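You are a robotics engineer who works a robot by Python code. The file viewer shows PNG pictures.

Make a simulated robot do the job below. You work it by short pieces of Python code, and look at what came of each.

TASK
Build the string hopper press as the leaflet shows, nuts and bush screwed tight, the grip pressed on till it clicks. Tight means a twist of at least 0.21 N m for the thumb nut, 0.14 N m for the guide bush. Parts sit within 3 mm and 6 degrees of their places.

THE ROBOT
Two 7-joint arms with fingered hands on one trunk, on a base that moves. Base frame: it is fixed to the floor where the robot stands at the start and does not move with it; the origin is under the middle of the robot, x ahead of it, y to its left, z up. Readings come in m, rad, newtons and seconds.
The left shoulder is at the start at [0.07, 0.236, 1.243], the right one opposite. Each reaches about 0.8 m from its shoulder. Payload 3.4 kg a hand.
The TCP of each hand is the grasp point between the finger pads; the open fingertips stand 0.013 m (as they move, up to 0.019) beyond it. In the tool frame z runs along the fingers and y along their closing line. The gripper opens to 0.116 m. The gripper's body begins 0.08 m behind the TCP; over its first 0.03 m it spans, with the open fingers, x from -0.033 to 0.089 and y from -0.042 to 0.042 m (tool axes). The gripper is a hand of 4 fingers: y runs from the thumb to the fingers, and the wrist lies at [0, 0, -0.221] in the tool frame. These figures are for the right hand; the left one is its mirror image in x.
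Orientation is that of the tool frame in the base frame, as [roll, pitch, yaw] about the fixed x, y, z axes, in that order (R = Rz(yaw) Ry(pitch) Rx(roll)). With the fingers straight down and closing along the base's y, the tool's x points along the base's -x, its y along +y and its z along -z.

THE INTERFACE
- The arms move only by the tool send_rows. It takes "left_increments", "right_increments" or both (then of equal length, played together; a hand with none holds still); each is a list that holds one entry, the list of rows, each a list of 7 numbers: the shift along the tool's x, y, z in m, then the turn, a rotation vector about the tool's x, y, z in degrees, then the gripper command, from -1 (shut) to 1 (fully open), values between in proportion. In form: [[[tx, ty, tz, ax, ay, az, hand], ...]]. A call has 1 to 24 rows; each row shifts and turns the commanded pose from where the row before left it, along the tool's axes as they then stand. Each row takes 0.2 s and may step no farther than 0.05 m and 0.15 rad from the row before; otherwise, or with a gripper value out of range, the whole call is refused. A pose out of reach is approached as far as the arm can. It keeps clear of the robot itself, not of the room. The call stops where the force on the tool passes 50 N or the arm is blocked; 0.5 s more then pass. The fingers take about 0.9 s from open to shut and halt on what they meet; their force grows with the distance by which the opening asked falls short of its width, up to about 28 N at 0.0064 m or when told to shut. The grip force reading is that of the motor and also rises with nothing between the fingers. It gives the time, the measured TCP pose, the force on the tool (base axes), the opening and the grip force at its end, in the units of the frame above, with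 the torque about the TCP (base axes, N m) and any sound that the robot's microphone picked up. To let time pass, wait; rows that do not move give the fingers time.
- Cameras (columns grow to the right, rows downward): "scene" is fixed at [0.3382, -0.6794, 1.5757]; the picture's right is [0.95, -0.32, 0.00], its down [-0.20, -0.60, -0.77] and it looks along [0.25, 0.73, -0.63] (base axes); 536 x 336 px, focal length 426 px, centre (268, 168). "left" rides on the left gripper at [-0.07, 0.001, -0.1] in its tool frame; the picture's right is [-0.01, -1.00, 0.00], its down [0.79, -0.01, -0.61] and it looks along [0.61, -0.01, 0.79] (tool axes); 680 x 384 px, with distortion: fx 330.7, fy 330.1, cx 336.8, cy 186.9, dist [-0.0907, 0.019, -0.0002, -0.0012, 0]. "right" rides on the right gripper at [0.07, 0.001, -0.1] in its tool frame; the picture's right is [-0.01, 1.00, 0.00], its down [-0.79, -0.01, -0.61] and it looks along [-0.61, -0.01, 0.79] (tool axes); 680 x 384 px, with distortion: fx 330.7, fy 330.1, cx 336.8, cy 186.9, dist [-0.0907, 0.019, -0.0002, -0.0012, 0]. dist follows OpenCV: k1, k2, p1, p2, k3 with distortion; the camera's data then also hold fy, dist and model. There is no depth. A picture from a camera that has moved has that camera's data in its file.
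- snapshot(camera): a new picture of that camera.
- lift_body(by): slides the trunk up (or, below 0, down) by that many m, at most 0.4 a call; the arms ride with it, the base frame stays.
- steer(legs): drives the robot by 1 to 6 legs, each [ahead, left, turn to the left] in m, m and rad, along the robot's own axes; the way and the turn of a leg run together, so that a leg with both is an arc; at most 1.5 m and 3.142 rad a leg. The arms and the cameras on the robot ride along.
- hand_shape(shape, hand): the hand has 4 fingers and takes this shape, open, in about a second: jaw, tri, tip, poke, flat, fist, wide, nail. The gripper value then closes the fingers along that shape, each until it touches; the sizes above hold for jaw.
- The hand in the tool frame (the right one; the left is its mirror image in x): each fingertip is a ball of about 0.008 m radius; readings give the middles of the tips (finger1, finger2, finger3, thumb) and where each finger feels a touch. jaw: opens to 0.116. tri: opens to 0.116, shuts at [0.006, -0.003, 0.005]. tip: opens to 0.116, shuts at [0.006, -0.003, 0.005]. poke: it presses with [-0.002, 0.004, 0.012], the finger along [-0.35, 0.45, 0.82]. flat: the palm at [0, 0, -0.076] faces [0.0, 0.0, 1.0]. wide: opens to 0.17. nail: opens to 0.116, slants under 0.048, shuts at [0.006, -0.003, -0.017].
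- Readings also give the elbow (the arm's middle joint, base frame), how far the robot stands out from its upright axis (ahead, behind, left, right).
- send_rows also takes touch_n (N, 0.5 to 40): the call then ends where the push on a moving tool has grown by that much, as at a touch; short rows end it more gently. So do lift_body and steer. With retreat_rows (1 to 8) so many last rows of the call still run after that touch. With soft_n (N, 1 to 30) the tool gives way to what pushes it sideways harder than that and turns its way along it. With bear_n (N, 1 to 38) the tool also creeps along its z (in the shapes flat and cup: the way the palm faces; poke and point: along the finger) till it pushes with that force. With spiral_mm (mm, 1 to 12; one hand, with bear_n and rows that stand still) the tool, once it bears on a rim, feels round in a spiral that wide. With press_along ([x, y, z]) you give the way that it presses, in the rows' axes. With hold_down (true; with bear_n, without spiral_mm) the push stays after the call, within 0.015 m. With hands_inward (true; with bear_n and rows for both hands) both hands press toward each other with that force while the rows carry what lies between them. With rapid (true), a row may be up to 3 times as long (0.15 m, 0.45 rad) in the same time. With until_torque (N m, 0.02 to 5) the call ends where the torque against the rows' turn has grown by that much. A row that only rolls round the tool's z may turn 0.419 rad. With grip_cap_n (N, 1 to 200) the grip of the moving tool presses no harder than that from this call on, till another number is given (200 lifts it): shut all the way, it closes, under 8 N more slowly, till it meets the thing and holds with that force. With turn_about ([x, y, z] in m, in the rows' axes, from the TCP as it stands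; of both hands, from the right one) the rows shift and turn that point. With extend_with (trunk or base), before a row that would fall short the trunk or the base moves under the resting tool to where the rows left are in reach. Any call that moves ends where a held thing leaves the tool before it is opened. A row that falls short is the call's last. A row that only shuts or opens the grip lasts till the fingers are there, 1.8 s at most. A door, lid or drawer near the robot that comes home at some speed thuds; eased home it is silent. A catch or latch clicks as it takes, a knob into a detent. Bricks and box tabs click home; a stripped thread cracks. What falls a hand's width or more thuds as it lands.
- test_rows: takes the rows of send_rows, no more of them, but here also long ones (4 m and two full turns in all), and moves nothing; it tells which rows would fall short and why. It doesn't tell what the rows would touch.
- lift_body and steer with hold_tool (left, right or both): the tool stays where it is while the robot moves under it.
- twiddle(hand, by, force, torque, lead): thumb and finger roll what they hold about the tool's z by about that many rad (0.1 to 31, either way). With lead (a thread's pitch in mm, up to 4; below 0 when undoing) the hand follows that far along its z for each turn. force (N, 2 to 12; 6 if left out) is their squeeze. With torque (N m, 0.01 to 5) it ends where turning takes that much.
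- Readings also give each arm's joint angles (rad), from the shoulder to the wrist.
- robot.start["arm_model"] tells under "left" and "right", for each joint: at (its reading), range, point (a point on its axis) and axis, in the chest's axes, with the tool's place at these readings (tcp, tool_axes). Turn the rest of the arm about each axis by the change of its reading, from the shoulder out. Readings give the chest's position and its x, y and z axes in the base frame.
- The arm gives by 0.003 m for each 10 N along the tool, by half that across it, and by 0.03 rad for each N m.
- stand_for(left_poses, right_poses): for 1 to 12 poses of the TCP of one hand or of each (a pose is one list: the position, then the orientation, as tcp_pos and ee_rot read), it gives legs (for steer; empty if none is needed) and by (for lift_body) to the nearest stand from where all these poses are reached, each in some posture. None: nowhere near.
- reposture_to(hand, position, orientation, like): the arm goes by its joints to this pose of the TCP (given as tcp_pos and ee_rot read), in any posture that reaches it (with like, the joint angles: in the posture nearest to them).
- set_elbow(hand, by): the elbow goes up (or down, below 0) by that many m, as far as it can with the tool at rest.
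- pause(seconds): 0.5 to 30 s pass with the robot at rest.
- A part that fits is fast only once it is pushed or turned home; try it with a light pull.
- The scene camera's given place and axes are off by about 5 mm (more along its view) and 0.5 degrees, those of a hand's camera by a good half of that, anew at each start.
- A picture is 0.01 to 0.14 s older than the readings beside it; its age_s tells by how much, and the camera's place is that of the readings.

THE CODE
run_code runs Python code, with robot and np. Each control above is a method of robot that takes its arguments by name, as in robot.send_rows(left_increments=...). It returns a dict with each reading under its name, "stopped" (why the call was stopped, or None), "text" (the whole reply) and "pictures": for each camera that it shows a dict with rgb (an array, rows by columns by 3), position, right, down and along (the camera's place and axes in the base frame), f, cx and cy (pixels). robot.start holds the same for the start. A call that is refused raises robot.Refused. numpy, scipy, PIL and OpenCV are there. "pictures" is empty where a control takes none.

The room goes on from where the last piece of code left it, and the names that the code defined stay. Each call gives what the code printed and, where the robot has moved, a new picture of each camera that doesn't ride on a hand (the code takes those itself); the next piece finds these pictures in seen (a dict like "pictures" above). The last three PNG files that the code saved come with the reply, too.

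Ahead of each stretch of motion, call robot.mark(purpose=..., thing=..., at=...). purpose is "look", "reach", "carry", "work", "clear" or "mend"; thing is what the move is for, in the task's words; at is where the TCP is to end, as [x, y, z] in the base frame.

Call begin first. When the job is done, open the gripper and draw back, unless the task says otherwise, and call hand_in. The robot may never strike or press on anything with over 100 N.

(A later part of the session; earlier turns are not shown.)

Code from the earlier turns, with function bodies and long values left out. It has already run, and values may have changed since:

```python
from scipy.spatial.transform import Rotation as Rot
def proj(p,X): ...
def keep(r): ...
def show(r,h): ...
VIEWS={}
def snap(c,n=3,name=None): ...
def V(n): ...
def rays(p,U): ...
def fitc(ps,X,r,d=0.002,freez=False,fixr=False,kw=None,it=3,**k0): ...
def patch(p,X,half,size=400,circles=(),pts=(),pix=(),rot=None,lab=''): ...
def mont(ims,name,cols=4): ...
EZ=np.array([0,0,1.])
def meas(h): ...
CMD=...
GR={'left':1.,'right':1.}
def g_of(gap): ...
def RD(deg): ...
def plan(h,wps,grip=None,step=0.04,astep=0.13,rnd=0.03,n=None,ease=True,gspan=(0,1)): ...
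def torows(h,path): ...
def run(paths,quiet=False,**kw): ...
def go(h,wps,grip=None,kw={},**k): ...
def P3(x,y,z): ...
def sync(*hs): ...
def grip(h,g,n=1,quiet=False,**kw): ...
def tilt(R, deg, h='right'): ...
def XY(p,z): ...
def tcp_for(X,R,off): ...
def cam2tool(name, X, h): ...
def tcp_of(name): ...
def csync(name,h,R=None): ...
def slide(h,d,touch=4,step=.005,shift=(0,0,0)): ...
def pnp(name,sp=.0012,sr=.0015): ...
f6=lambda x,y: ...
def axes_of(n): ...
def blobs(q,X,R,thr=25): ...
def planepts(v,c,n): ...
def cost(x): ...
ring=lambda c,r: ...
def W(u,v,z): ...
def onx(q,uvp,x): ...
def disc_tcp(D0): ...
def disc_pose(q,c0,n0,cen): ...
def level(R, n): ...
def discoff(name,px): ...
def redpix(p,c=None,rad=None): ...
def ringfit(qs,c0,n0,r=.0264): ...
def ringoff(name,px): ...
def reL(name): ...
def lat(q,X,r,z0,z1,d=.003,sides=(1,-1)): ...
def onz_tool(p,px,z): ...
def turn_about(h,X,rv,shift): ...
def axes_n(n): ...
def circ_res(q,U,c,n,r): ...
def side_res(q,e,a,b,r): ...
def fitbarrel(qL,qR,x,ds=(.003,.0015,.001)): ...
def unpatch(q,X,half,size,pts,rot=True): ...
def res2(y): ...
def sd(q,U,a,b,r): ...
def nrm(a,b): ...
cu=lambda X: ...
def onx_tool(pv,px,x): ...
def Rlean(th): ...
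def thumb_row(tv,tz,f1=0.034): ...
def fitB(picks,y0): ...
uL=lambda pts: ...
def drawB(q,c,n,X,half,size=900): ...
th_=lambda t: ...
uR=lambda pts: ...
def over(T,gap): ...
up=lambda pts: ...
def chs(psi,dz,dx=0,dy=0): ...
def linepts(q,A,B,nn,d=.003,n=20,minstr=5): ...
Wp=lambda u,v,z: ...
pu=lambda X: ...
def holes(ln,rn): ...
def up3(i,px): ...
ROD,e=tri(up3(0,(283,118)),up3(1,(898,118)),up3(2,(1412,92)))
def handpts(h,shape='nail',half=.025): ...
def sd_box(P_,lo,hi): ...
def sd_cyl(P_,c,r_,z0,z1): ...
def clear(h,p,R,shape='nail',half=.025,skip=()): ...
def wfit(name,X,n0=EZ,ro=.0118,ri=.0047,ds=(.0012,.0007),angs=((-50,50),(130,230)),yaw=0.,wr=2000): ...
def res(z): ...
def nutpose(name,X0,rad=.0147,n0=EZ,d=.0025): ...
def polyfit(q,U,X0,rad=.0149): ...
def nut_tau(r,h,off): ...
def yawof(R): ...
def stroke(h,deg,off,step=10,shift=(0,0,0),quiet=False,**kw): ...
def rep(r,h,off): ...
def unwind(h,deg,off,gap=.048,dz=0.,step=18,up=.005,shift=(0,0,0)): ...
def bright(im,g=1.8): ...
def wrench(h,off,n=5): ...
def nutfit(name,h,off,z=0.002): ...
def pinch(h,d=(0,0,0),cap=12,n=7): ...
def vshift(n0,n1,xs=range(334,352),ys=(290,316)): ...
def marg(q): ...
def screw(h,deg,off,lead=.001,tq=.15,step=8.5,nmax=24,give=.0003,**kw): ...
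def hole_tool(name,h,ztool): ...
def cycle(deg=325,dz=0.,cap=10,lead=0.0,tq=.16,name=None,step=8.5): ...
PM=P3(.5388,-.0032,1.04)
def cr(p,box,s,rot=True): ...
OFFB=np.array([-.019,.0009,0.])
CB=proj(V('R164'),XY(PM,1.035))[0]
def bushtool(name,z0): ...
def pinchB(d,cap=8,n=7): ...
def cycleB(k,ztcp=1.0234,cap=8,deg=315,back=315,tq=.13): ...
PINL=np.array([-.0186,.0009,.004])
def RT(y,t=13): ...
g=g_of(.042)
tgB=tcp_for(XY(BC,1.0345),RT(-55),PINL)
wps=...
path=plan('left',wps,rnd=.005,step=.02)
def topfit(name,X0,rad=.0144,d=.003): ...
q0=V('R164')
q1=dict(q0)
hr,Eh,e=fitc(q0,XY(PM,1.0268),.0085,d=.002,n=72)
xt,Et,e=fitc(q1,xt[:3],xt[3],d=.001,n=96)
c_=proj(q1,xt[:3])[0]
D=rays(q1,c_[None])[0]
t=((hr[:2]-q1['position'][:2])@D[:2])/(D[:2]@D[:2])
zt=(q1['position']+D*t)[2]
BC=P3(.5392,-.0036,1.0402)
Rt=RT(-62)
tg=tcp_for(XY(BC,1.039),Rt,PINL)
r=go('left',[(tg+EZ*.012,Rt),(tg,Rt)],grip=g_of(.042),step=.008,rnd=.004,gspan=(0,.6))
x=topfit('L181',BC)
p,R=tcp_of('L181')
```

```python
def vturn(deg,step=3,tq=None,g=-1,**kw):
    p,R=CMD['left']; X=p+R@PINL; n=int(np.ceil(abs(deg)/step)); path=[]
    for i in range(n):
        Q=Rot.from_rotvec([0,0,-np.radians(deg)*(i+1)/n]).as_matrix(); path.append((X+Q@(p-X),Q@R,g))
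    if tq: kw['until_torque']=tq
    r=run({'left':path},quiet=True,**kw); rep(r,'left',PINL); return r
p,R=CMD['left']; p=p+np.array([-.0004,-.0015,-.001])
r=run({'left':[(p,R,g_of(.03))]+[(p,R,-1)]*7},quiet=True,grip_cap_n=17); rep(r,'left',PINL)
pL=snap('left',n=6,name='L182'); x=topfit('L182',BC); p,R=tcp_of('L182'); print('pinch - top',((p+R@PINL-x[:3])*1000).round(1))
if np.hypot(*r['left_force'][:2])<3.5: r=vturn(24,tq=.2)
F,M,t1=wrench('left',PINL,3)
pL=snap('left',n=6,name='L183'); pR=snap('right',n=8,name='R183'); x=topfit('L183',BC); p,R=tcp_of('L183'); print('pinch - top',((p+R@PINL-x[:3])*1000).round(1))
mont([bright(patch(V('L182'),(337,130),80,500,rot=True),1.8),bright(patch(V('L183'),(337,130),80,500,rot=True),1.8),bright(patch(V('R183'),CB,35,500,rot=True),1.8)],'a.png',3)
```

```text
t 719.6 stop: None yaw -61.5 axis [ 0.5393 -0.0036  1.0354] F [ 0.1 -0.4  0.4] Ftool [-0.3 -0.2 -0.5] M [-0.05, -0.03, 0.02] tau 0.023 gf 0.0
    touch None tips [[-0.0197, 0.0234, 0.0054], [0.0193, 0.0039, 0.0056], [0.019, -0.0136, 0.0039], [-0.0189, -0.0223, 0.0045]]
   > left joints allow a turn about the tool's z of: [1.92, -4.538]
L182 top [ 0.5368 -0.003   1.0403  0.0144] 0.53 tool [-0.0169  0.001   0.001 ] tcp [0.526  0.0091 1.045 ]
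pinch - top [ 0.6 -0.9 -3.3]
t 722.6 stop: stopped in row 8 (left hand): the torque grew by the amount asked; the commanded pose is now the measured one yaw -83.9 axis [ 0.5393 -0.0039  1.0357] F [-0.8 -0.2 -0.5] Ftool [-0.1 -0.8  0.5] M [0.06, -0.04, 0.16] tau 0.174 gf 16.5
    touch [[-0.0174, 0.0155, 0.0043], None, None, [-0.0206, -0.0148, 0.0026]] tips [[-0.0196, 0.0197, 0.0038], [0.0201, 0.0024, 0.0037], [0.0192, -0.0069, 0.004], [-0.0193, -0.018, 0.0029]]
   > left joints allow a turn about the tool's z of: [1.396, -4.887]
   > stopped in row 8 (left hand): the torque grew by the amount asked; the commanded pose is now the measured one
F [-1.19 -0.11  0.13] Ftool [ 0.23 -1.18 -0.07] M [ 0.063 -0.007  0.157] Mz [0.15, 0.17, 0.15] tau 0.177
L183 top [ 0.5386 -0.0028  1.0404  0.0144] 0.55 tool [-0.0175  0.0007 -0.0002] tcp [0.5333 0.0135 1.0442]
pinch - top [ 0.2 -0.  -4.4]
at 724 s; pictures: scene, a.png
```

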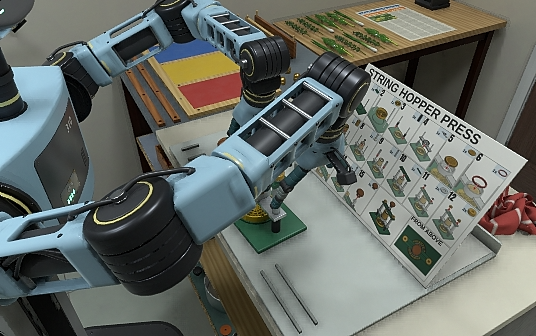

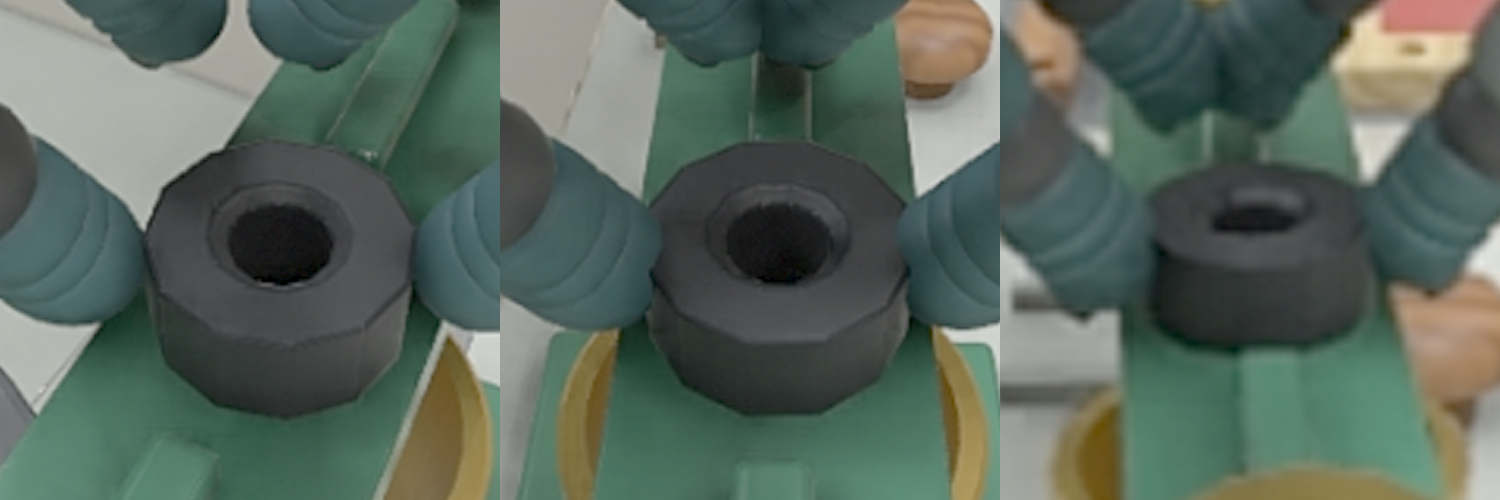

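```python
CMD['left']=(CMD['left'][0],RT(-84))
r=vturn(12,step=2,tq=.13)
F,M,t1=wrench('left',PINL,4)
pL=snap('left',n=6,name='L184'); pR=snap('right',n=8,name='R184'); x=topfit('L184',BC); p,R=tcp_of('L184'); print('pinch - top',((p+R@PINL-x[:3])*1000).round(1))
mont([bright(patch(V('L183'),(337,130),80,500,rot=True),1.8),bright(patch(V('L184'),(337,130),80,500,rot=True),1.8),bright(patch(V('R184'),CB,35,500,rot=True),1.8)],'a.png',3)
```

```text
t 726.8 stop: None yaw -95.3 axis [ 0.5396 -0.0037  1.0361] F [-1.9 -0.4  0.5] Ftool [-0.1 -1.9 -0.5] M [0.01, -0.01, 0.24] tau 0.273 gf 16.9
    touch [[-0.0187, 0.0151, 0.0046], None, None, [-0.0184, -0.015, 0.0038]] tips [[-0.0196, 0.0197, 0.0038], [0.0201, 0.0024, 0.0037], [0.0192, -0.0069, 0.004], [-0.0181, -0.0194, 0.0038]]
   > left joints allow a turn about the tool's z of: [1.222, -5.061]
F [-1.31 -0.39 -0.16] Ftool [-0.33 -1.33  0.09] M [ 0.02  -0.018  0.252] Mz [0.24, 0.22, 0.27, 0.28] tau 0.276
L184 top [ 0.5381 -0.0037  1.0411  0.0144] 0.5 tool [-0.0169  0.0005 -0.0004] tcp [0.5365 0.0128 1.0446]
pinch - top [ 0.5 -0.6 -4.7]
at 729 s; pictures: scene, a.png
```

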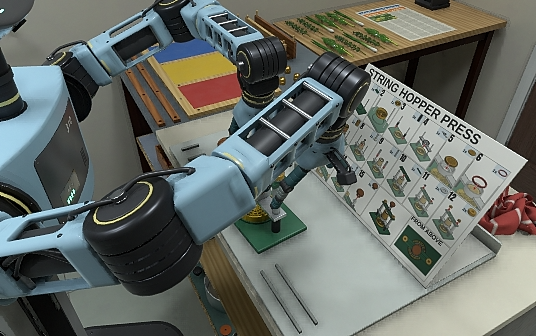

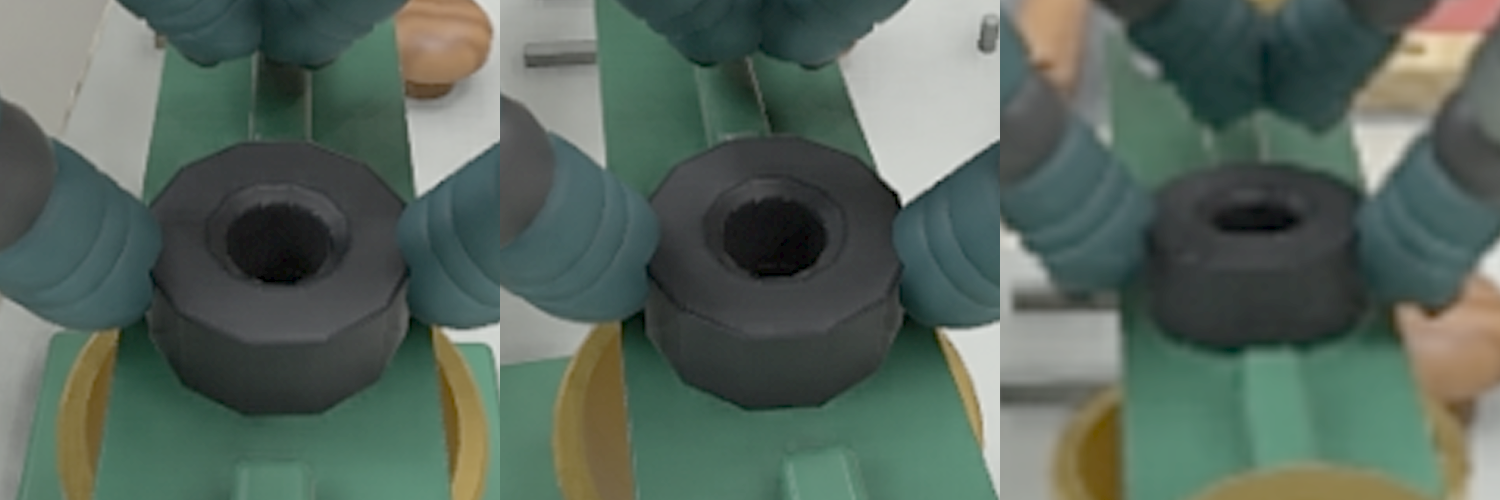

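```python
def closest(X,k=12):
    o=[]
    for n in list(VIEWS):
        p=VIEWS[n]
        if p['cam']=='scene': continue
        q=V(n); d=np.linalg.norm(X-q['position'])
        if (X-q['position'])@q['along']<0.3*d: continue
        u=proj(q,X)[0]
        if 20<u[0]<660 and 15<u[1]<370: o.append((round(float(d),3),n))
    return sorted(o)[:k]
c1=closest(ROD-EZ*.03,16); print(c1)
mont([bright(patch(V(n),ROD-EZ*.035,int(.055*331/d)+5,400,lab=n),1.3) for d,n in c1[:12]],'a.png',4)
KN=P3(.533,.2505,.886); c2=closest(KN,12); print(c2)
mont([bright(patch(V(n),KN,int(.04*331/d)+5,400,lab=n),1.3) for d,n in c2[:12]],'b.png',4)
```

```text
[(0.202, 'L16'), (0.256, 'R34'), (0.273, 'L15'), (0.273, 'R40'), (0.278, 'R5'), (0.28, 'R39'), (0.288, 'R38'), (0.292, 'L155'), (0.294, 'L141'), (0.295, 'L156'), (0.302, 'L157'), (0.304, 'R41'), (0.305, 'R65'), (0.307, 'L170'), (0.307, 'R59'), (0.307, 'R72')]
[(0.138, 'L26'), (0.138, 'L27'), (0.138, 'L28'), (0.147, 'L22'), (0.147, 'L23'), (0.15, 'L29'), (0.152, 'L25'), (0.153, 'L24'), (0.18, 'L21'), (0.182, 'L10'), (0.182, 'L11'), (0.184, 'L138')]
at 729 s; pictures: a.png, b.png
```

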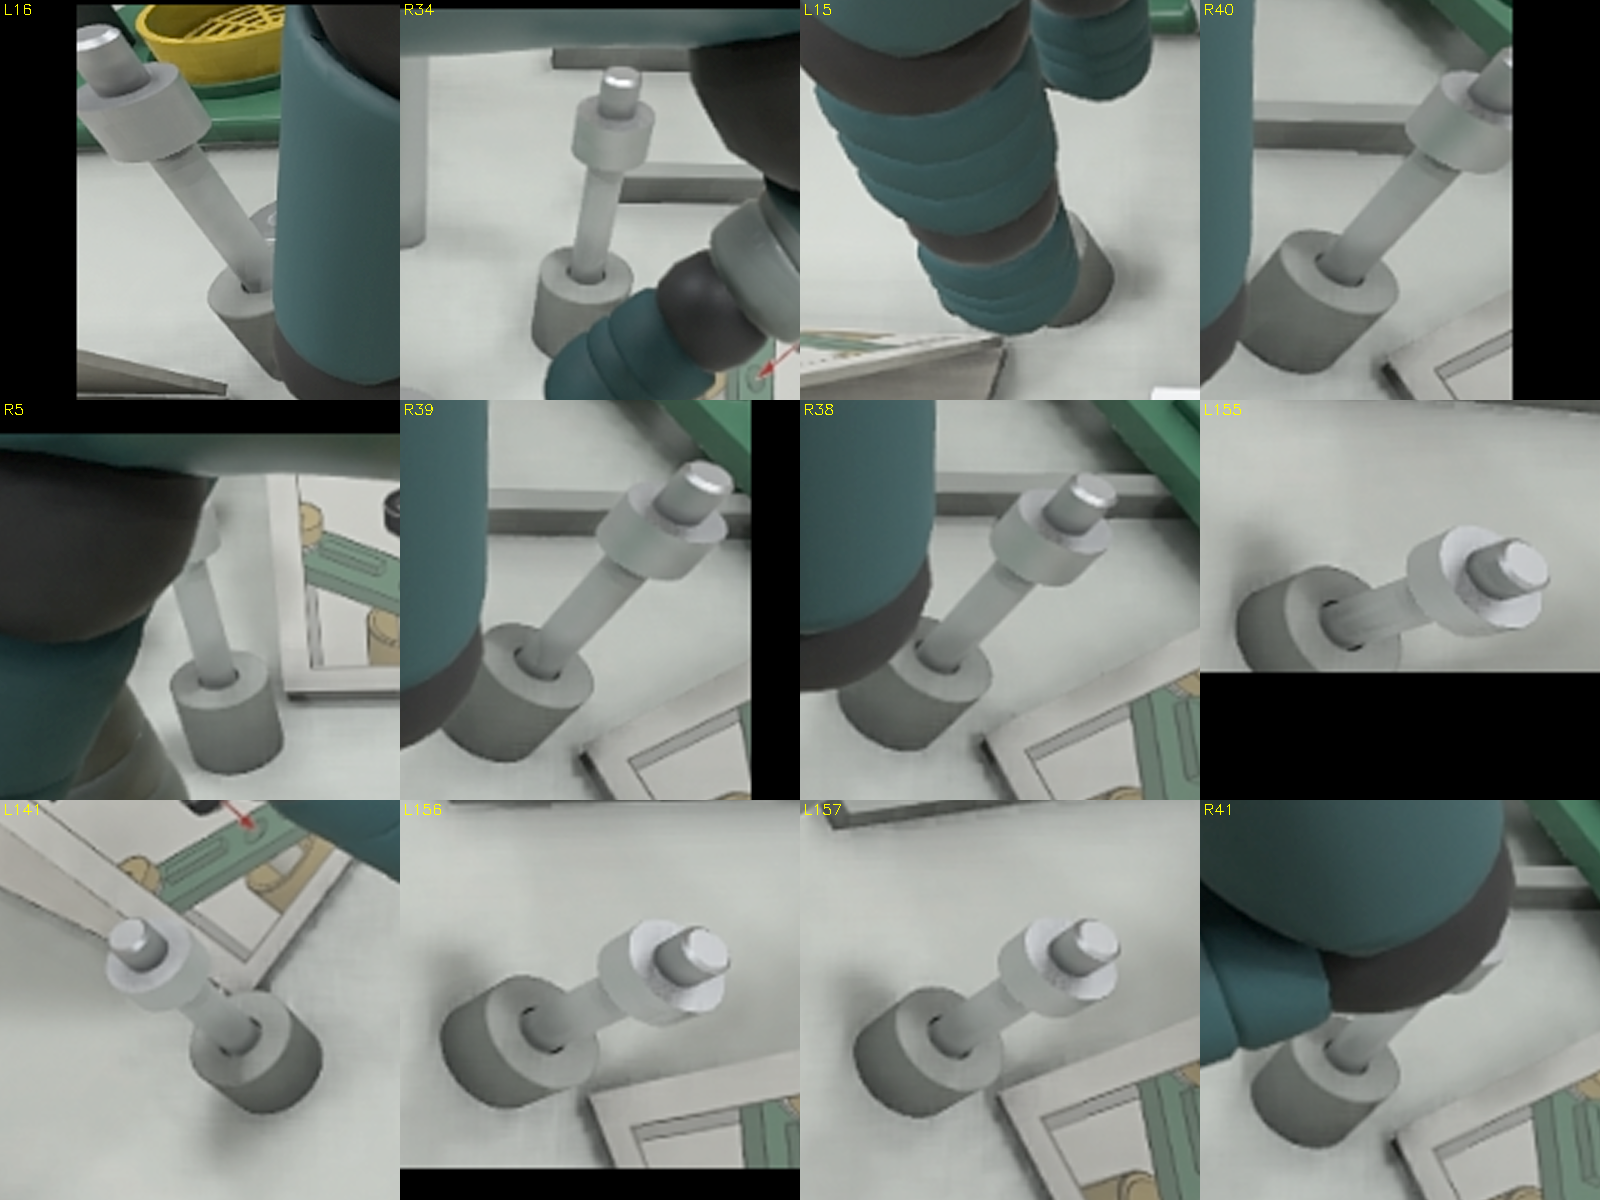

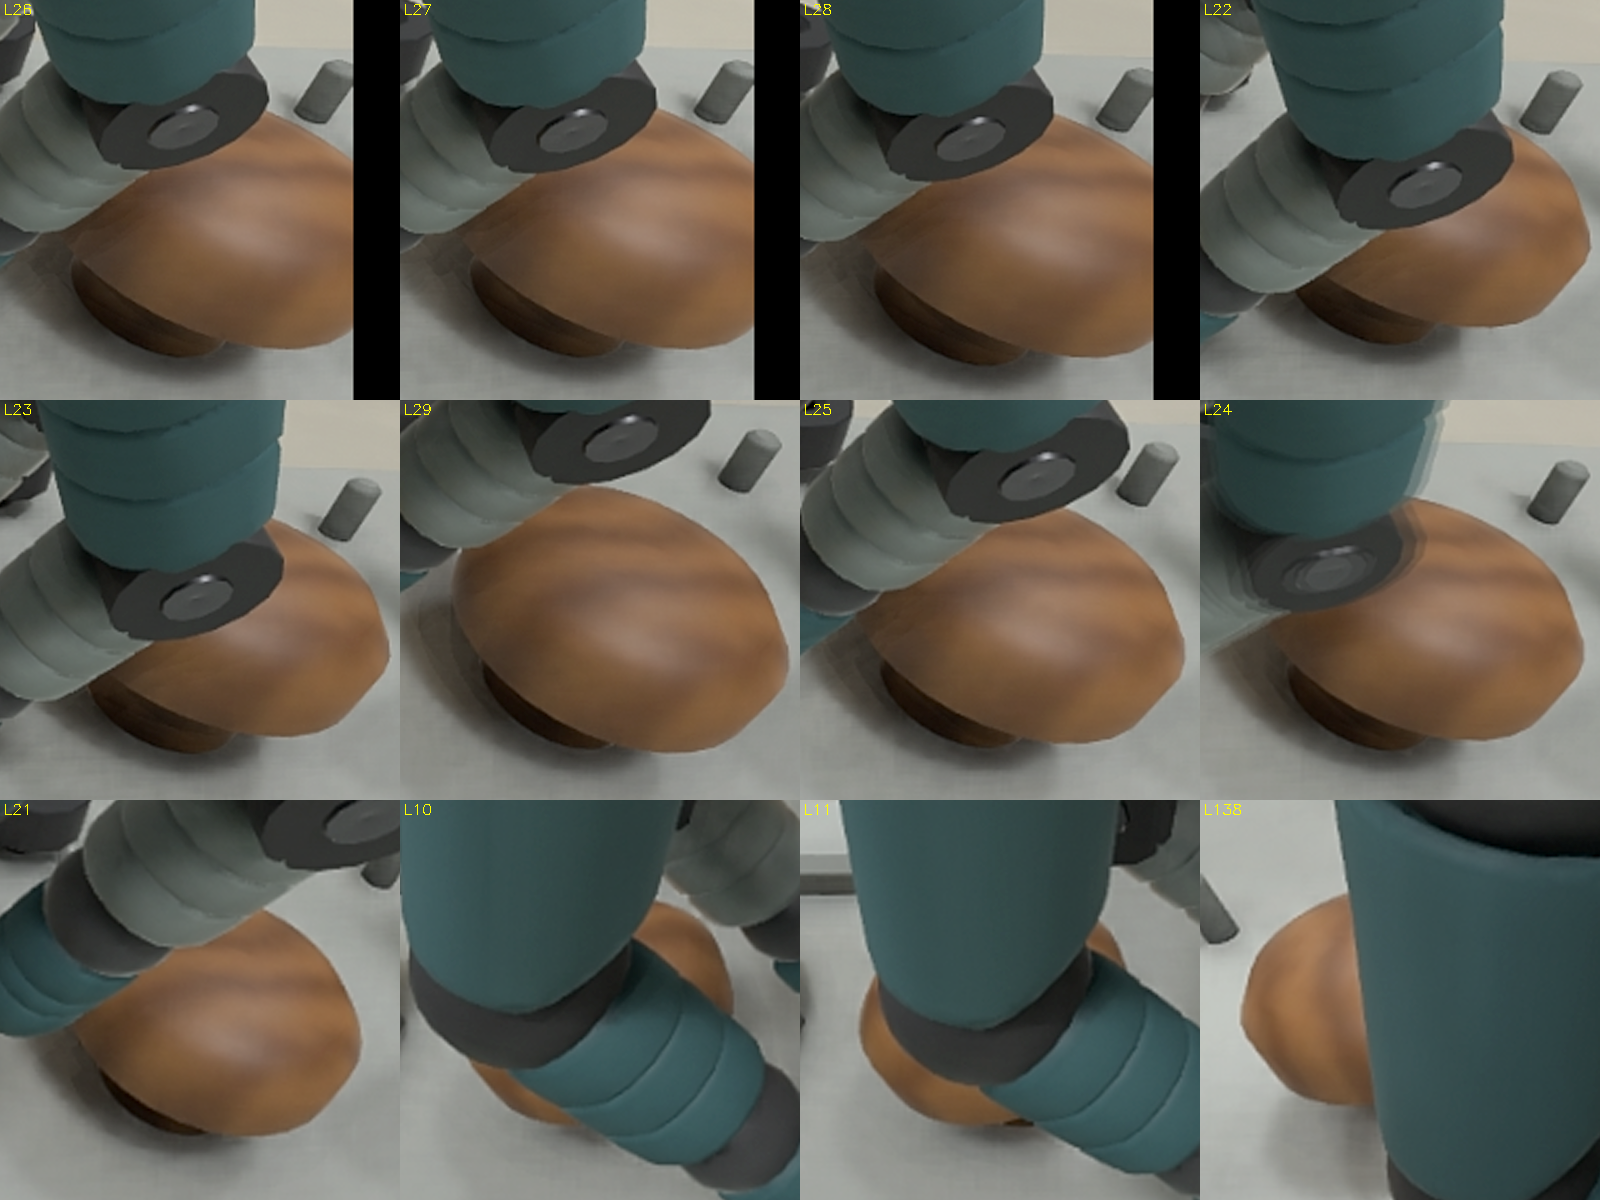

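```python
for y in (-90,-60,-30,-15,0,30,90,170):
    R=RD(y); print(y,[(float(a),b,c_) for a,b,c_ in clear('left',tcp_for(XY(ROD,.932),R,PINL),R,'tip',.025,skip=('rod','holder'))])
qs=[V(n) for n in ('R39','R38','L155','L156','L157','L141','R34')]
x,E,e=fitc(qs,XY(ROD,.9372),.0098,d=.0015,freez=True,n=72); print('collar top',x.round(4),e)
y_,E,e=fitc(qs,XY(ROD,.9473),.004,d=.001,freez=True,n=48); print('pin top',y_.round(4),e)
h_,E,e=fitc(qs,XY(ROD,.888),.014,d=.002,freez=True,n=72); print('holder top',h_.round(4),e)
mont([bright(patch(V(n),ROD-EZ*.02,45,500,lab=n,circles=[x,y_,[x[0],x[1],x[2]-.010,x[3]],h_]),1.2) for n in ('R39','R34','L156')],'a.png',3)
```

```text
-90 [(21.3, 'leaflet', 0), (84.6, 'plate', 0), (89.6, 'frame', 0)]
-60 [(32.7, 'leaflet', 0), (72.8, 'plate', 0), (77.1, 'frame', 0)]
-30 [(28.0, 'leaflet', 2), (69.8, 'plate', 0), (70.8, 'frame', 3)]
-15 [(29.9, 'leaflet', 2), (69.2, 'frame', 3), (71.6, 'plate', 0)]
0 [(29.0, 'leaflet', 2), (73.4, 'frame', 3), (75.5, 'plate', 0)]
30 [(31.8, 'leaflet', 0), (70.4, 'plate', 0), (71.2, 'frame', 3)]
90 [(17.3, 'leaflet', 0), (86.0, 'barrel', 0), (86.0, 'plate', 0)]
170 [(14.5, 'leaflet', 0), (74.0, 'frame', 2), (89.0, 'barrel', 2)]
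collar top [0.6941 0.1133 0.9377 0.0099] 0.40490617131758244
pin top [0.6942 0.1134 0.9474 0.004 ] 0.33972440470405063
holder top [0.6936 0.1132 0.888  0.014 ] 0.4577507966832415
at 729 s; pictures: a.png
```

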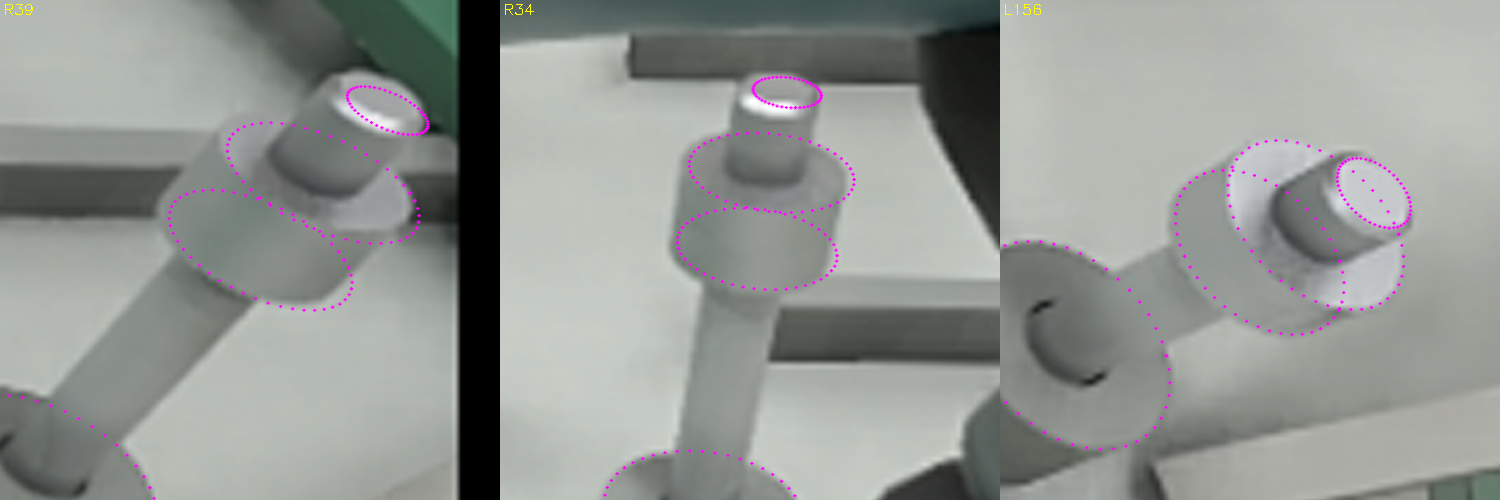

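```python
RC=P3(.6938,.1133,.9375); Rr=RD(-15)
tg=tcp_for(XY(RC,.953),Rr,PINL)
robot.mark(purpose='clear',thing='guide bush',at=[.54,.014,1.075])
r=grip('left',g_of(.044),quiet=True)
p,R=CMD['left']
robot.mark(purpose='reach',thing='plunger rod',at=[float(tg[0]),float(tg[1]),.936])
path=plan('left',[(p+EZ*.035,R),(XY(p*.45+tg*.55,1.075),RD(-50)),(XY(tg,1.01),Rr),(tg,Rr)],g_of(.036),rnd=.025,step=.035,gspan=(.3,.7))
print(len(path),robot.test_rows(left_increments=[torows('left',path)])['text'])
print([clear('left',w[0],w[1],'tip',.028,skip=('rod','holder','frame','barrel'))[0][0] for w in path])
r=run({'left':path})
pL=snap('left',n=6,name='L185'); pR=snap('right',n=8,name='R185')
q=V('L185'); x,E,e=fitc(q,RC,.0099,d=.002,fixr=True,n=72); x,E,e=fitc(q,x[:3],.0099,d=.001,n=72); p,R=tcp_of('L185'); print(x.round(4),e,'pinch-collar top',((p+R@PINL-x[:3])*1000).round(1),p.round(4))
mont([patch(q,x[:3],80,600,circles=[x]),patch(V('R185'),XY(PM,1.0),110,600)],'a.png',2)
```

```text
16 every row is in reach
left fingertips at the last pose, as now bent (base frame): [[0.697, 0.142, 0.952], [0.659, 0.146, 0.952], [0.653, 0.086, 0.952], [0.691, 0.082, 0.953]]
[np.float64(148.7), np.float64(165.4), np.float64(166.8), np.float64(166.7), np.float64(166.7), np.float64(166.8), np.float64(167.1), np.float64(157.9), np.float64(144.0), np.float64(127.1), np.float64(108.0), np.float64(87.3), np.float64(68.3), np.float64(53.1), np.float64(42.8), np.float64(38.5)]
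t 733.9 stop: None | left pos [0.6758, 0.1144, 0.9563] rot [3.138, -0.002, 3.044] F [0.1, 0.0, -0.3] M [0.01, 0.02, 0.01] gap 0.0364 gf 0.1 q [1.913, 0.654, -1.997, 1.337, -1.258, 1.436, -0.831]
   > left joints allow a turn about the tool's z of: [2.094, -4.014]
   err mm,mrad [ 0.6  0.3 -0.7] [ 3.8  1.7 -5.1]
[0.6944 0.1136 0.9375 0.0099] 0.1359430309163895 pinch-collar top [ 0.2 -1.  15. ] [0.6761 0.1135 0.9566]
at 734 s; pictures: scene, a.png
```

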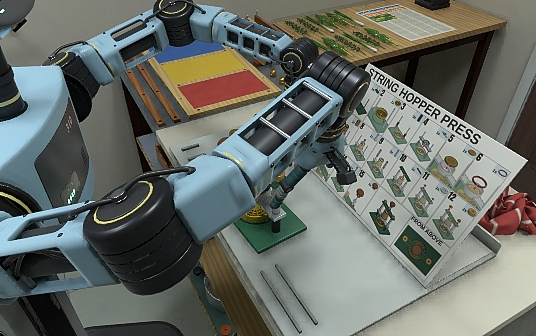

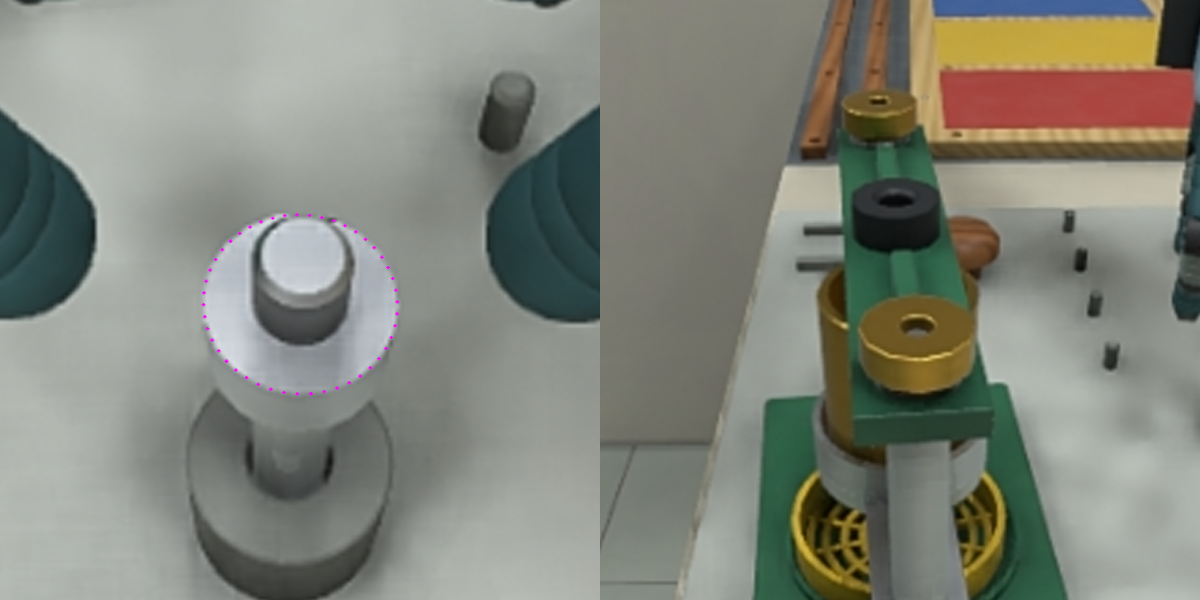

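```python
p,R=CMD['left']
r=go('left',[(p+np.array([-.0002,.0008,-.0203]),R)],step=.01)
r=grip('left',-1,n=8,grip_cap_n=12)
pL=snap('left',n=6,name='L186'); q=V('L186'); x,E,e=fitc(q,RC,.0099,d=.002,fixr=True,n=72); p,R=tcp_of('L186'); print(x.round(4),e,'pinch-collar top',((p+R@PINL-x[:3])*1000).round(1),p.round(4))
mont([patch(q,x[:3],80,600,circles=[x])],'a.png',2)
```

```text
t 735.1 stop: None | left pos [0.6742, 0.1145, 0.9367] rot [3.138, -0.004, 3.044] F [-0.1, -1.0, 0.4] M [0.02, 0.02, 0.02] gap 0.0364 gf 0.0 q [1.88, 0.66, -2.005, 1.347, -1.278, 1.4, -0.824]
   > left joints allow a turn about the tool's z of: [2.094, -4.014]
   err mm,mrad [-0.8 -0.4  0. ] [ 4.   3.6 -5.1]
t 737.4 stop: None | left pos [0.6742, 0.1145, 0.9365] rot [3.138, -0.004, 3.044] F [0.4, 0.5, -1.3] M [0.01, 0.01, 0.02] gap 0.0099 gf 12.0 q [1.88, 0.66, -2.005, 1.349, -1.278, 1.4, -0.824]
   > left_touch: [[-0.0186, 0.0094, 0.0043], -, -, [-0.0189, -0.0093, 0.0045]]
   > left joints allow a turn about the tool's z of: [2.094, -4.014]
   err mm,mrad [-0.8 -0.4 -0.2] [ 4.   3.6 -5.1]
   tips [[-0.019, 0.015, 0.0042], [0.0183, 0.007, 0.0034], [0.019, -0.004, 0.0039], [-0.0192, -0.0147, 0.0036]]
[0.6938 0.1133 0.9375 0.0099] 0.20603745072246119 pinch-collar top [-0.2  0.4 -4.5] [0.6751 0.1146 0.9371]
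at 737 s; pictures: scene, a.png
```

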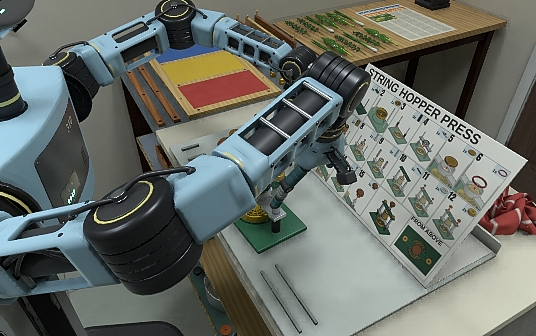

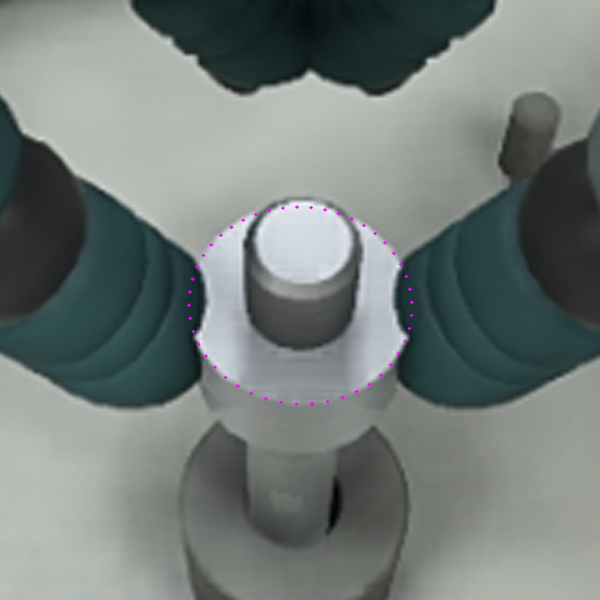

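```python
BC=P3(.5390,-.0035,1.0402)
tg=tcp_for(XY(BC,1.118),Rr,PINL)
robot.mark(purpose='carry',thing='plunger rod',at=[float(tg[0]),float(tg[1]),1.075])
p,R=CMD['left']
r=run({'left':[(p+EZ*z,R,-1) for z in (.005,.012,.02,.028,.036)]},touch_n=5)
if not r['stopped']:
    p,R=CMD['left']
    path=plan('left',[(XY(p*.9+tg*.1,1.06),R),(XY(p*.55+tg*.45,1.13),R),(XY(tg,1.132),R),(tg,R)],rnd=.025,step=.03)
    print(len(path),robot.test_rows(left_increments=[torows('left',path)])['text'])
    r=run({'left':path})
pL=snap('left',n=6,name='L187'); pR=snap('right',n=8,name='R187')
mont([bright(patch(V('L187'),XY(BC,1.075),70,700),1.4),bright(patch(V('R187'),XY(BC,1.075),70,700),1.4)],'a.png',2)
```

```text
t 739.5 stop: None | left pos [0.675, 0.1155, 0.9727] rot [3.138, -0.002, 3.044] F [0.4, -0.2, -0.5] M [-0.01, 0.06, 0.01] gap 0.0098 gf 11.9 q [1.932, 0.66, -1.976, 1.337, -1.255, 1.473, -0.831]
   > left_touch: [[-0.0189, 0.0105, 0.0045], -, -, [-0.0193, -0.0103, 0.0041]]
   > left joints allow a turn about the tool's z of: [2.094, -4.014]
   err mm,mrad [0.  0.6 0. ] [ 3.8  1.7 -5.1]
12 every row is in reach
left fingertips at the last pose, as now bent (base frame): [[0.54, 0.01, 1.117], [0.502, 0.006, 1.118], [0.501, -0.005, 1.118], [0.537, -0.02, 1.118]]
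t 742.4 stop: None | left pos [0.5217, -0.0026, 1.1213] rot [3.138, -0.002, 3.044] F [-0.3, -0.6, -0.7] M [0.0, 0.04, -0.02] gap 0.0098 gf 12.7 q [2.222, 0.496, -1.768, 1.628, -1.0, 1.67, -0.332]
   > left_touch: [[-0.019, 0.0107, 0.0045], -, -, [-0.0191, -0.0099, 0.0033]]
   > left joints allow a turn about the tool's z of: [2.793, -3.84]
   err mm,mrad [ 1.3  0.1 -0.7] [ 3.8  1.7 -5.1]
at 742 s; pictures: scene, a.png
```

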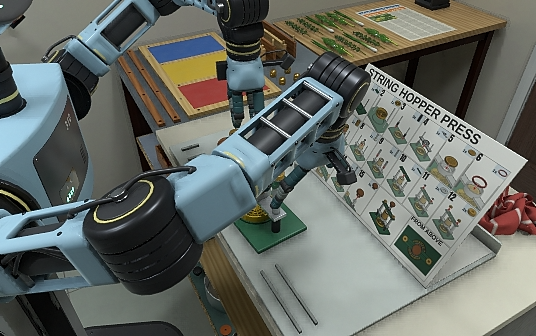

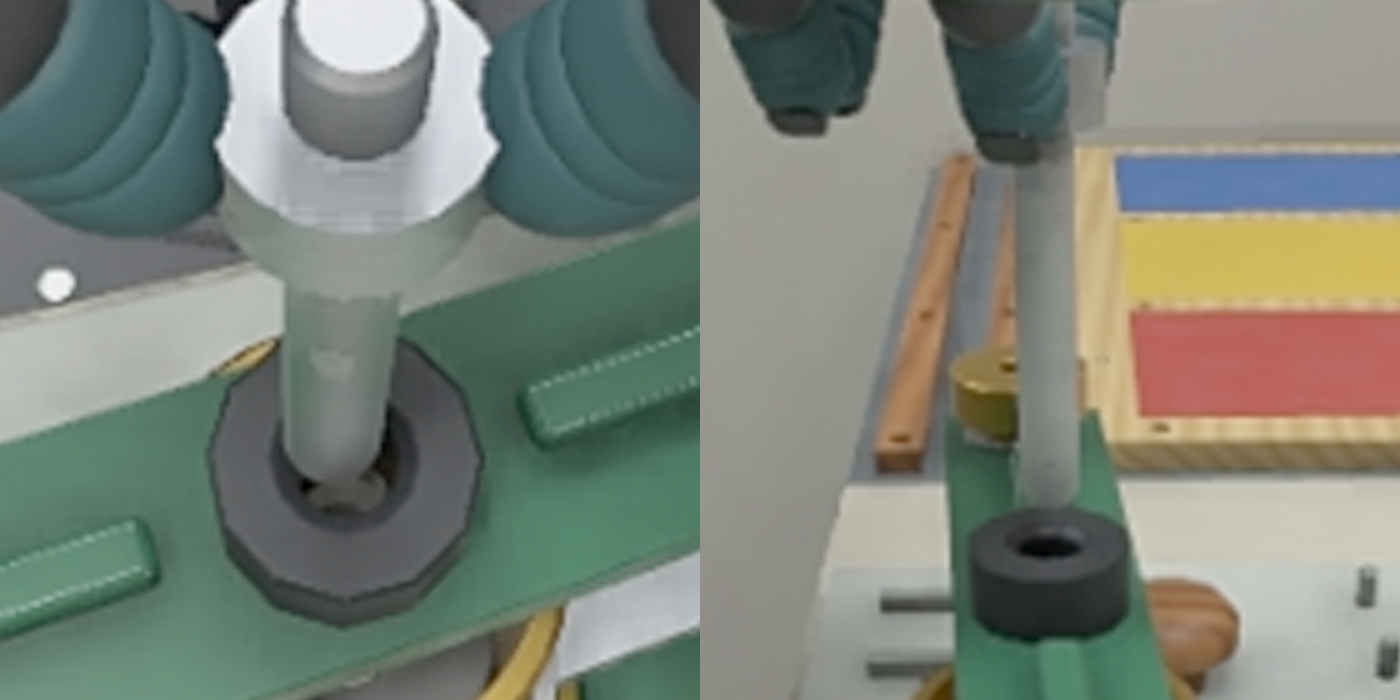

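```python
def rodoff(ln,rn,zs,rad=.0049):
    q=V(ln); qr=V(rn)
    bl,E,e=fitc(q,BC,.0144,d=.002,fixr=True,n=96); bl,E,e=fitc(q,bl[:3],.0144,d=.001,n=96)
    br,E,e2=fitc(qr,BC,.0146,d=.002,fixr=True,n=96); br,E,e2=fitc(qr,br[:3],.0146,d=.001,n=96)
    print('bush L',bl.round(4),'R',br.round(4)); out=[]
    for z0,z1 in zs:
        a=lat(q,bl[:3],rad,z0,z1,d=.003); b=lat(qr,br[:3],rad,z0,z1,d=.003)
        off=np.linalg.solve(np.array([a[2][:2],b[2][:2]]),[a[0],b[0]]); print((z0,z1),'L',a,'R',b,'-> off mm',off.round(2)); out.append(off)
    return out,bl,br
o,bl,br=rodoff('L187','R187',[(1.054,1.062),(1.064,1.074),(1.076,1.086)])
```

```text
bush L [ 0.5379 -0.0034  1.0402  0.0144] R [ 0.5383 -0.0043  1.0402  0.0149]
(1.054, 1.062) L (np.float64(1.26), np.float64(5.16), array([-0.16, -0.99,  0.  ])) R (np.float64(0.02), np.float64(5.44), array([-0.98, -0.18,  0.  ])) -> off mm [ 0.22 -1.31]
(1.064, 1.074) L (np.float64(1.3), np.float64(5.37), array([-0.16, -0.99,  0.  ])) R (np.float64(-0.94), np.float64(5.84), array([-0.98, -0.18,  0.  ])) -> off mm [ 1.24 -1.51]
(1.076, 1.086) L (np.float64(0.89), np.float64(5.08), array([-0.16, -0.99,  0.  ])) R (np.float64(-0.22), np.float64(5.08), array([-0.98, -0.18,  0.  ])) -> off mm [ 0.4  -0.96]
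at 742 s; pictures: none, as the robot has not moved
```

```python
r=slide('left',.052,touch=3,step=.005,shift=(-.0003,.0012,0))
pL=snap('left',n=6,name='L188'); pR=snap('right',n=8,name='R188')
mont([bright(patch(V('L188'),XY(BC,1.04),90,700),1.4),bright(patch(V('R188'),XY(BC,1.05),60,700),1.4)],'a.png',2)
```

```text
t 745.0 stop: None | left pos [0.5208, -0.0004, 1.0702] rot [3.138, -0.004, 3.044] F [0.3, -0.2, -0.6] M [-0.01, 0.02, 0.0] gap 0.0099 gf 11.9 q [2.161, 0.531, -1.829, 1.733, -1.066, 1.557, -0.302]
   > left_touch: [[-0.0193, 0.0093, 0.0042], -, -, [-0.0183, -0.0094, 0.0041]]
   > left joints allow a turn about the tool's z of: [2.793, -3.665]
   err mm,mrad [0.7 1.1 0.2] [ 4.   3.6 -5.1]
at 745 s; pictures: scene, a.png
```

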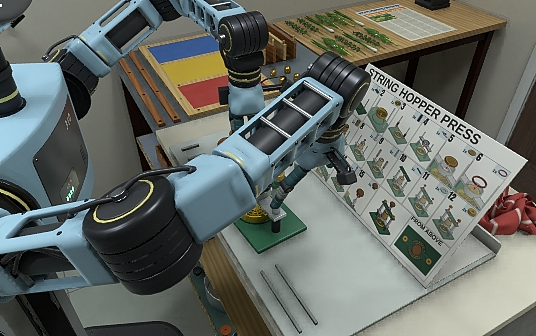

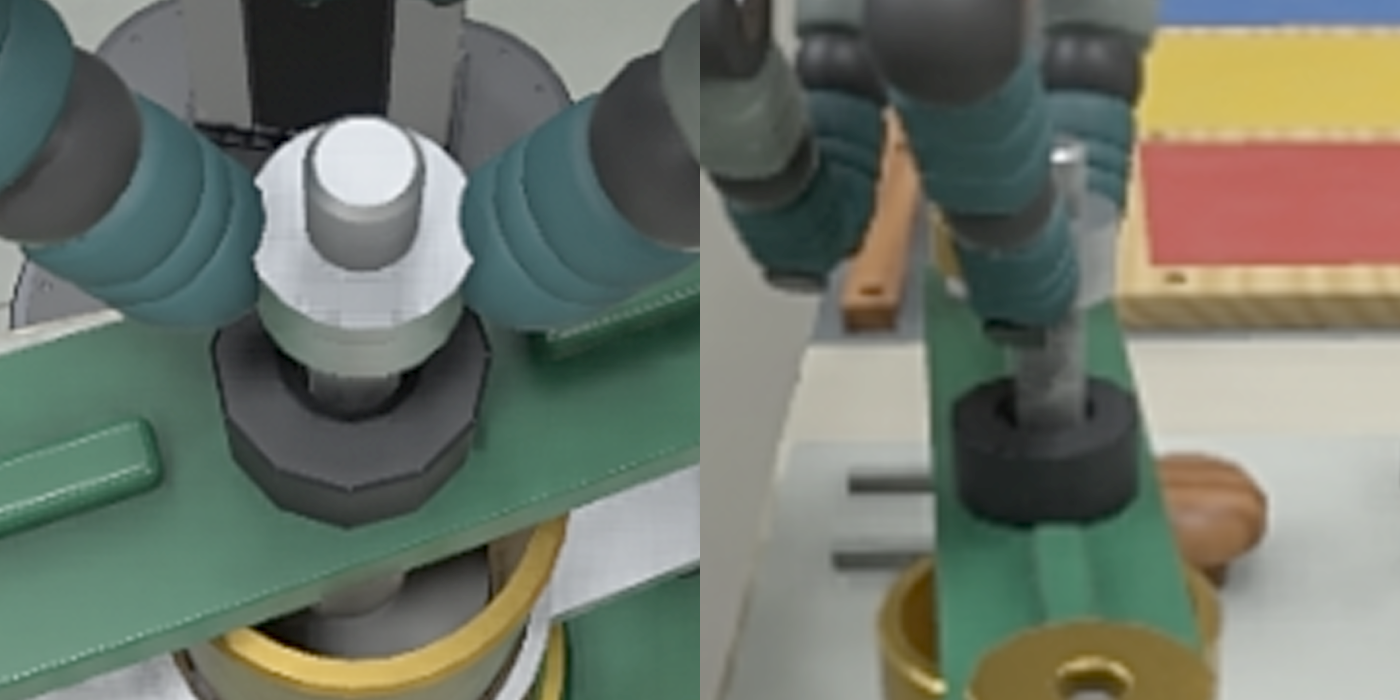

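```python
r=slide('left',.012,touch=3,step=.003)
pL=snap('left',n=6,name='L189'); pR=snap('right',n=8,name='R189')
mont([bright(patch(V('L189'),XY(BC,1.04),90,700),1.4),bright(patch(V('R189'),XY(BC,1.05),60,700),1.4)],'a.png',2)
```

```text
t 746.1 stop: stopped in row 3 (left hand): the force on the tool changed by as much as was asked; the commanded pose now lies on the row's line, as far along as the tool got | left pos [0.52, -0.0022, 1.0694] rot [3.138, -0.002, 3.044] F [-0.6, -0.5, 0.4] M [-0.02, 0.01, 0.0] gap 0.01 gf 11.5 q [2.159, 0.529, -1.827, 1.738, -1.068, 1.553, -0.297]
   > left_touch: [[-0.0193, 0.009, 0.0046], -, -, [-0.0188, -0.0114, 0.004]]
   > left joints allow a turn about the tool's z of: [2.793, -3.665]
   > stopped in row 3 (left hand): the force on the tool changed by as much as was asked; the commanded pose now lies on the row's line, as far along as the tool got
   err mm,mrad [-0.1 -0.7 11.4] [ 3.8  1.7 -5.1]
at 746 s; pictures: scene, a.png
```

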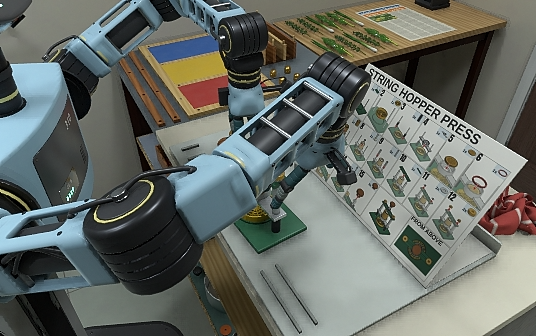

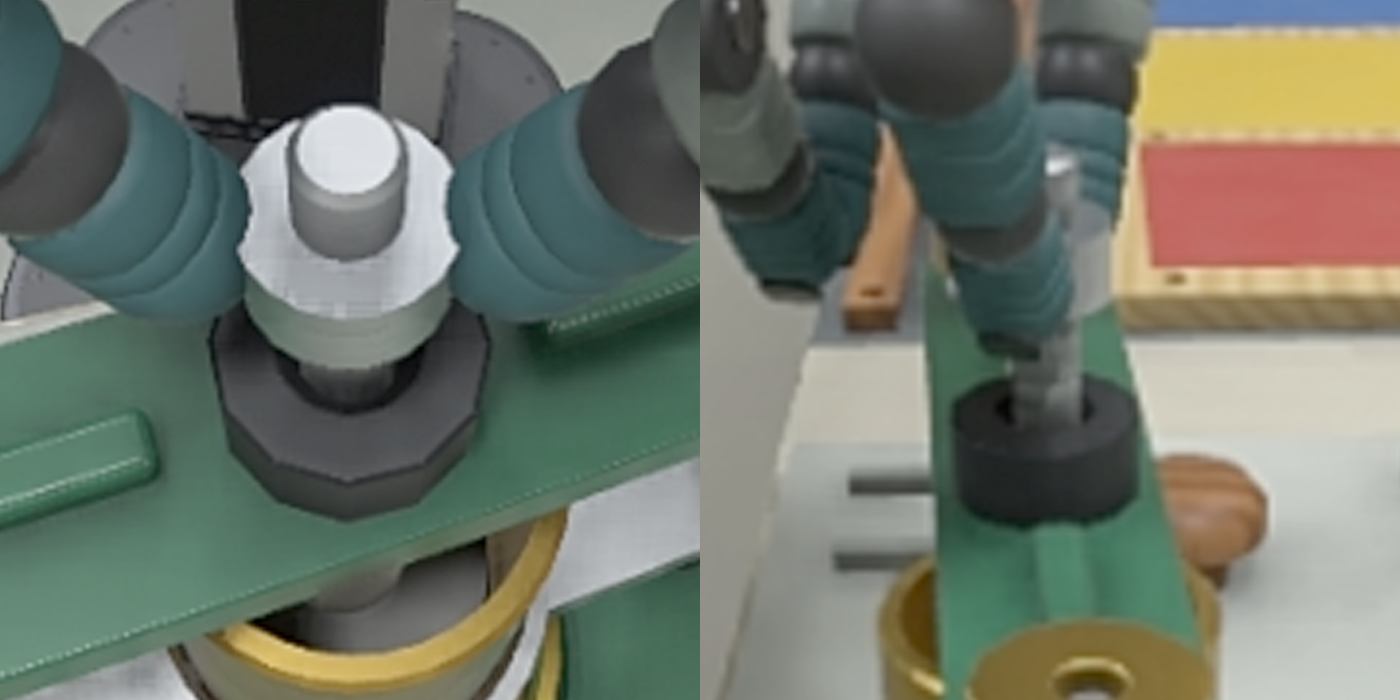

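```python
KN=P3(.533,.2505,.886); Rk=RD(-15); CEN=np.array([0,.0005,.004])
p,R=CMD['left']
robot.mark(purpose='clear',thing='plunger rod',at=[float(p[0]),float(p[1]),1.105])
r=grip('left',g_of(.042),quiet=True)
tg=tcp_for(XY(KN,.922),Rk,CEN)
robot.mark(purpose='reach',thing='grip',at=[float(tg[0]),float(tg[1]),.89])
path=plan('left',[(p+EZ*.042,Rk),(XY(p*.35+tg*.65,1.10),Rk),(XY(tg,1.0),Rk),(tg,Rk)],g_of(.062),rnd=.02,step=.035,gspan=(.4,.8))
print(len(path),robot.test_rows(left_increments=[torows('left',path)])['text'])
print([(round(float(w[0][1]),3),round(float(w[0][2]),3)) for w in path])
r=run({'left':path})
pL=snap('left',n=6,name='L190'); pR=snap('right',n=8,name='R190')
mont([patch(V('L190'),KN,130,700,circles=[[*KN,.025]]),bright(patch(V('R190'),XY(BC,1.05),60,700),1.4)],'a.png',2)
```

```text
14 every row is in reach
left fingertips at the last pose, as now bent (base frame): [[0.555, 0.278, 0.921], [0.517, 0.282, 0.921], [0.511, 0.224, 0.921], [0.549, 0.221, 0.921]]
[(-0.002, 1.086), (0.008, 1.108), (0.038, 1.109), (0.071, 1.106), (0.104, 1.104), (0.137, 1.102), (0.167, 1.092), (0.189, 1.069), (0.211, 1.044), (0.233, 1.019), (0.248, 0.992), (0.25, 0.959), (0.25, 0.936), (0.25, 0.926)]
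t 751.4 stop: None | left pos [0.5337, 0.2506, 0.9267] rot [3.14, -0.002, 3.044] F [0.3, -0.3, 0.2] M [-0.01, -0.01, 0.0] gap 0.0618 gf 0.0 q [2.025, 1.417, -2.056, 2.121, -1.534, 1.508, -0.747]
   > left joints allow a turn about the tool's z of: [2.269, -3.665]
   err mm,mrad [0.7 0.6 0.7] [ 1.8  1.8 -5.1]
at 751 s; pictures: scene, a.png
```

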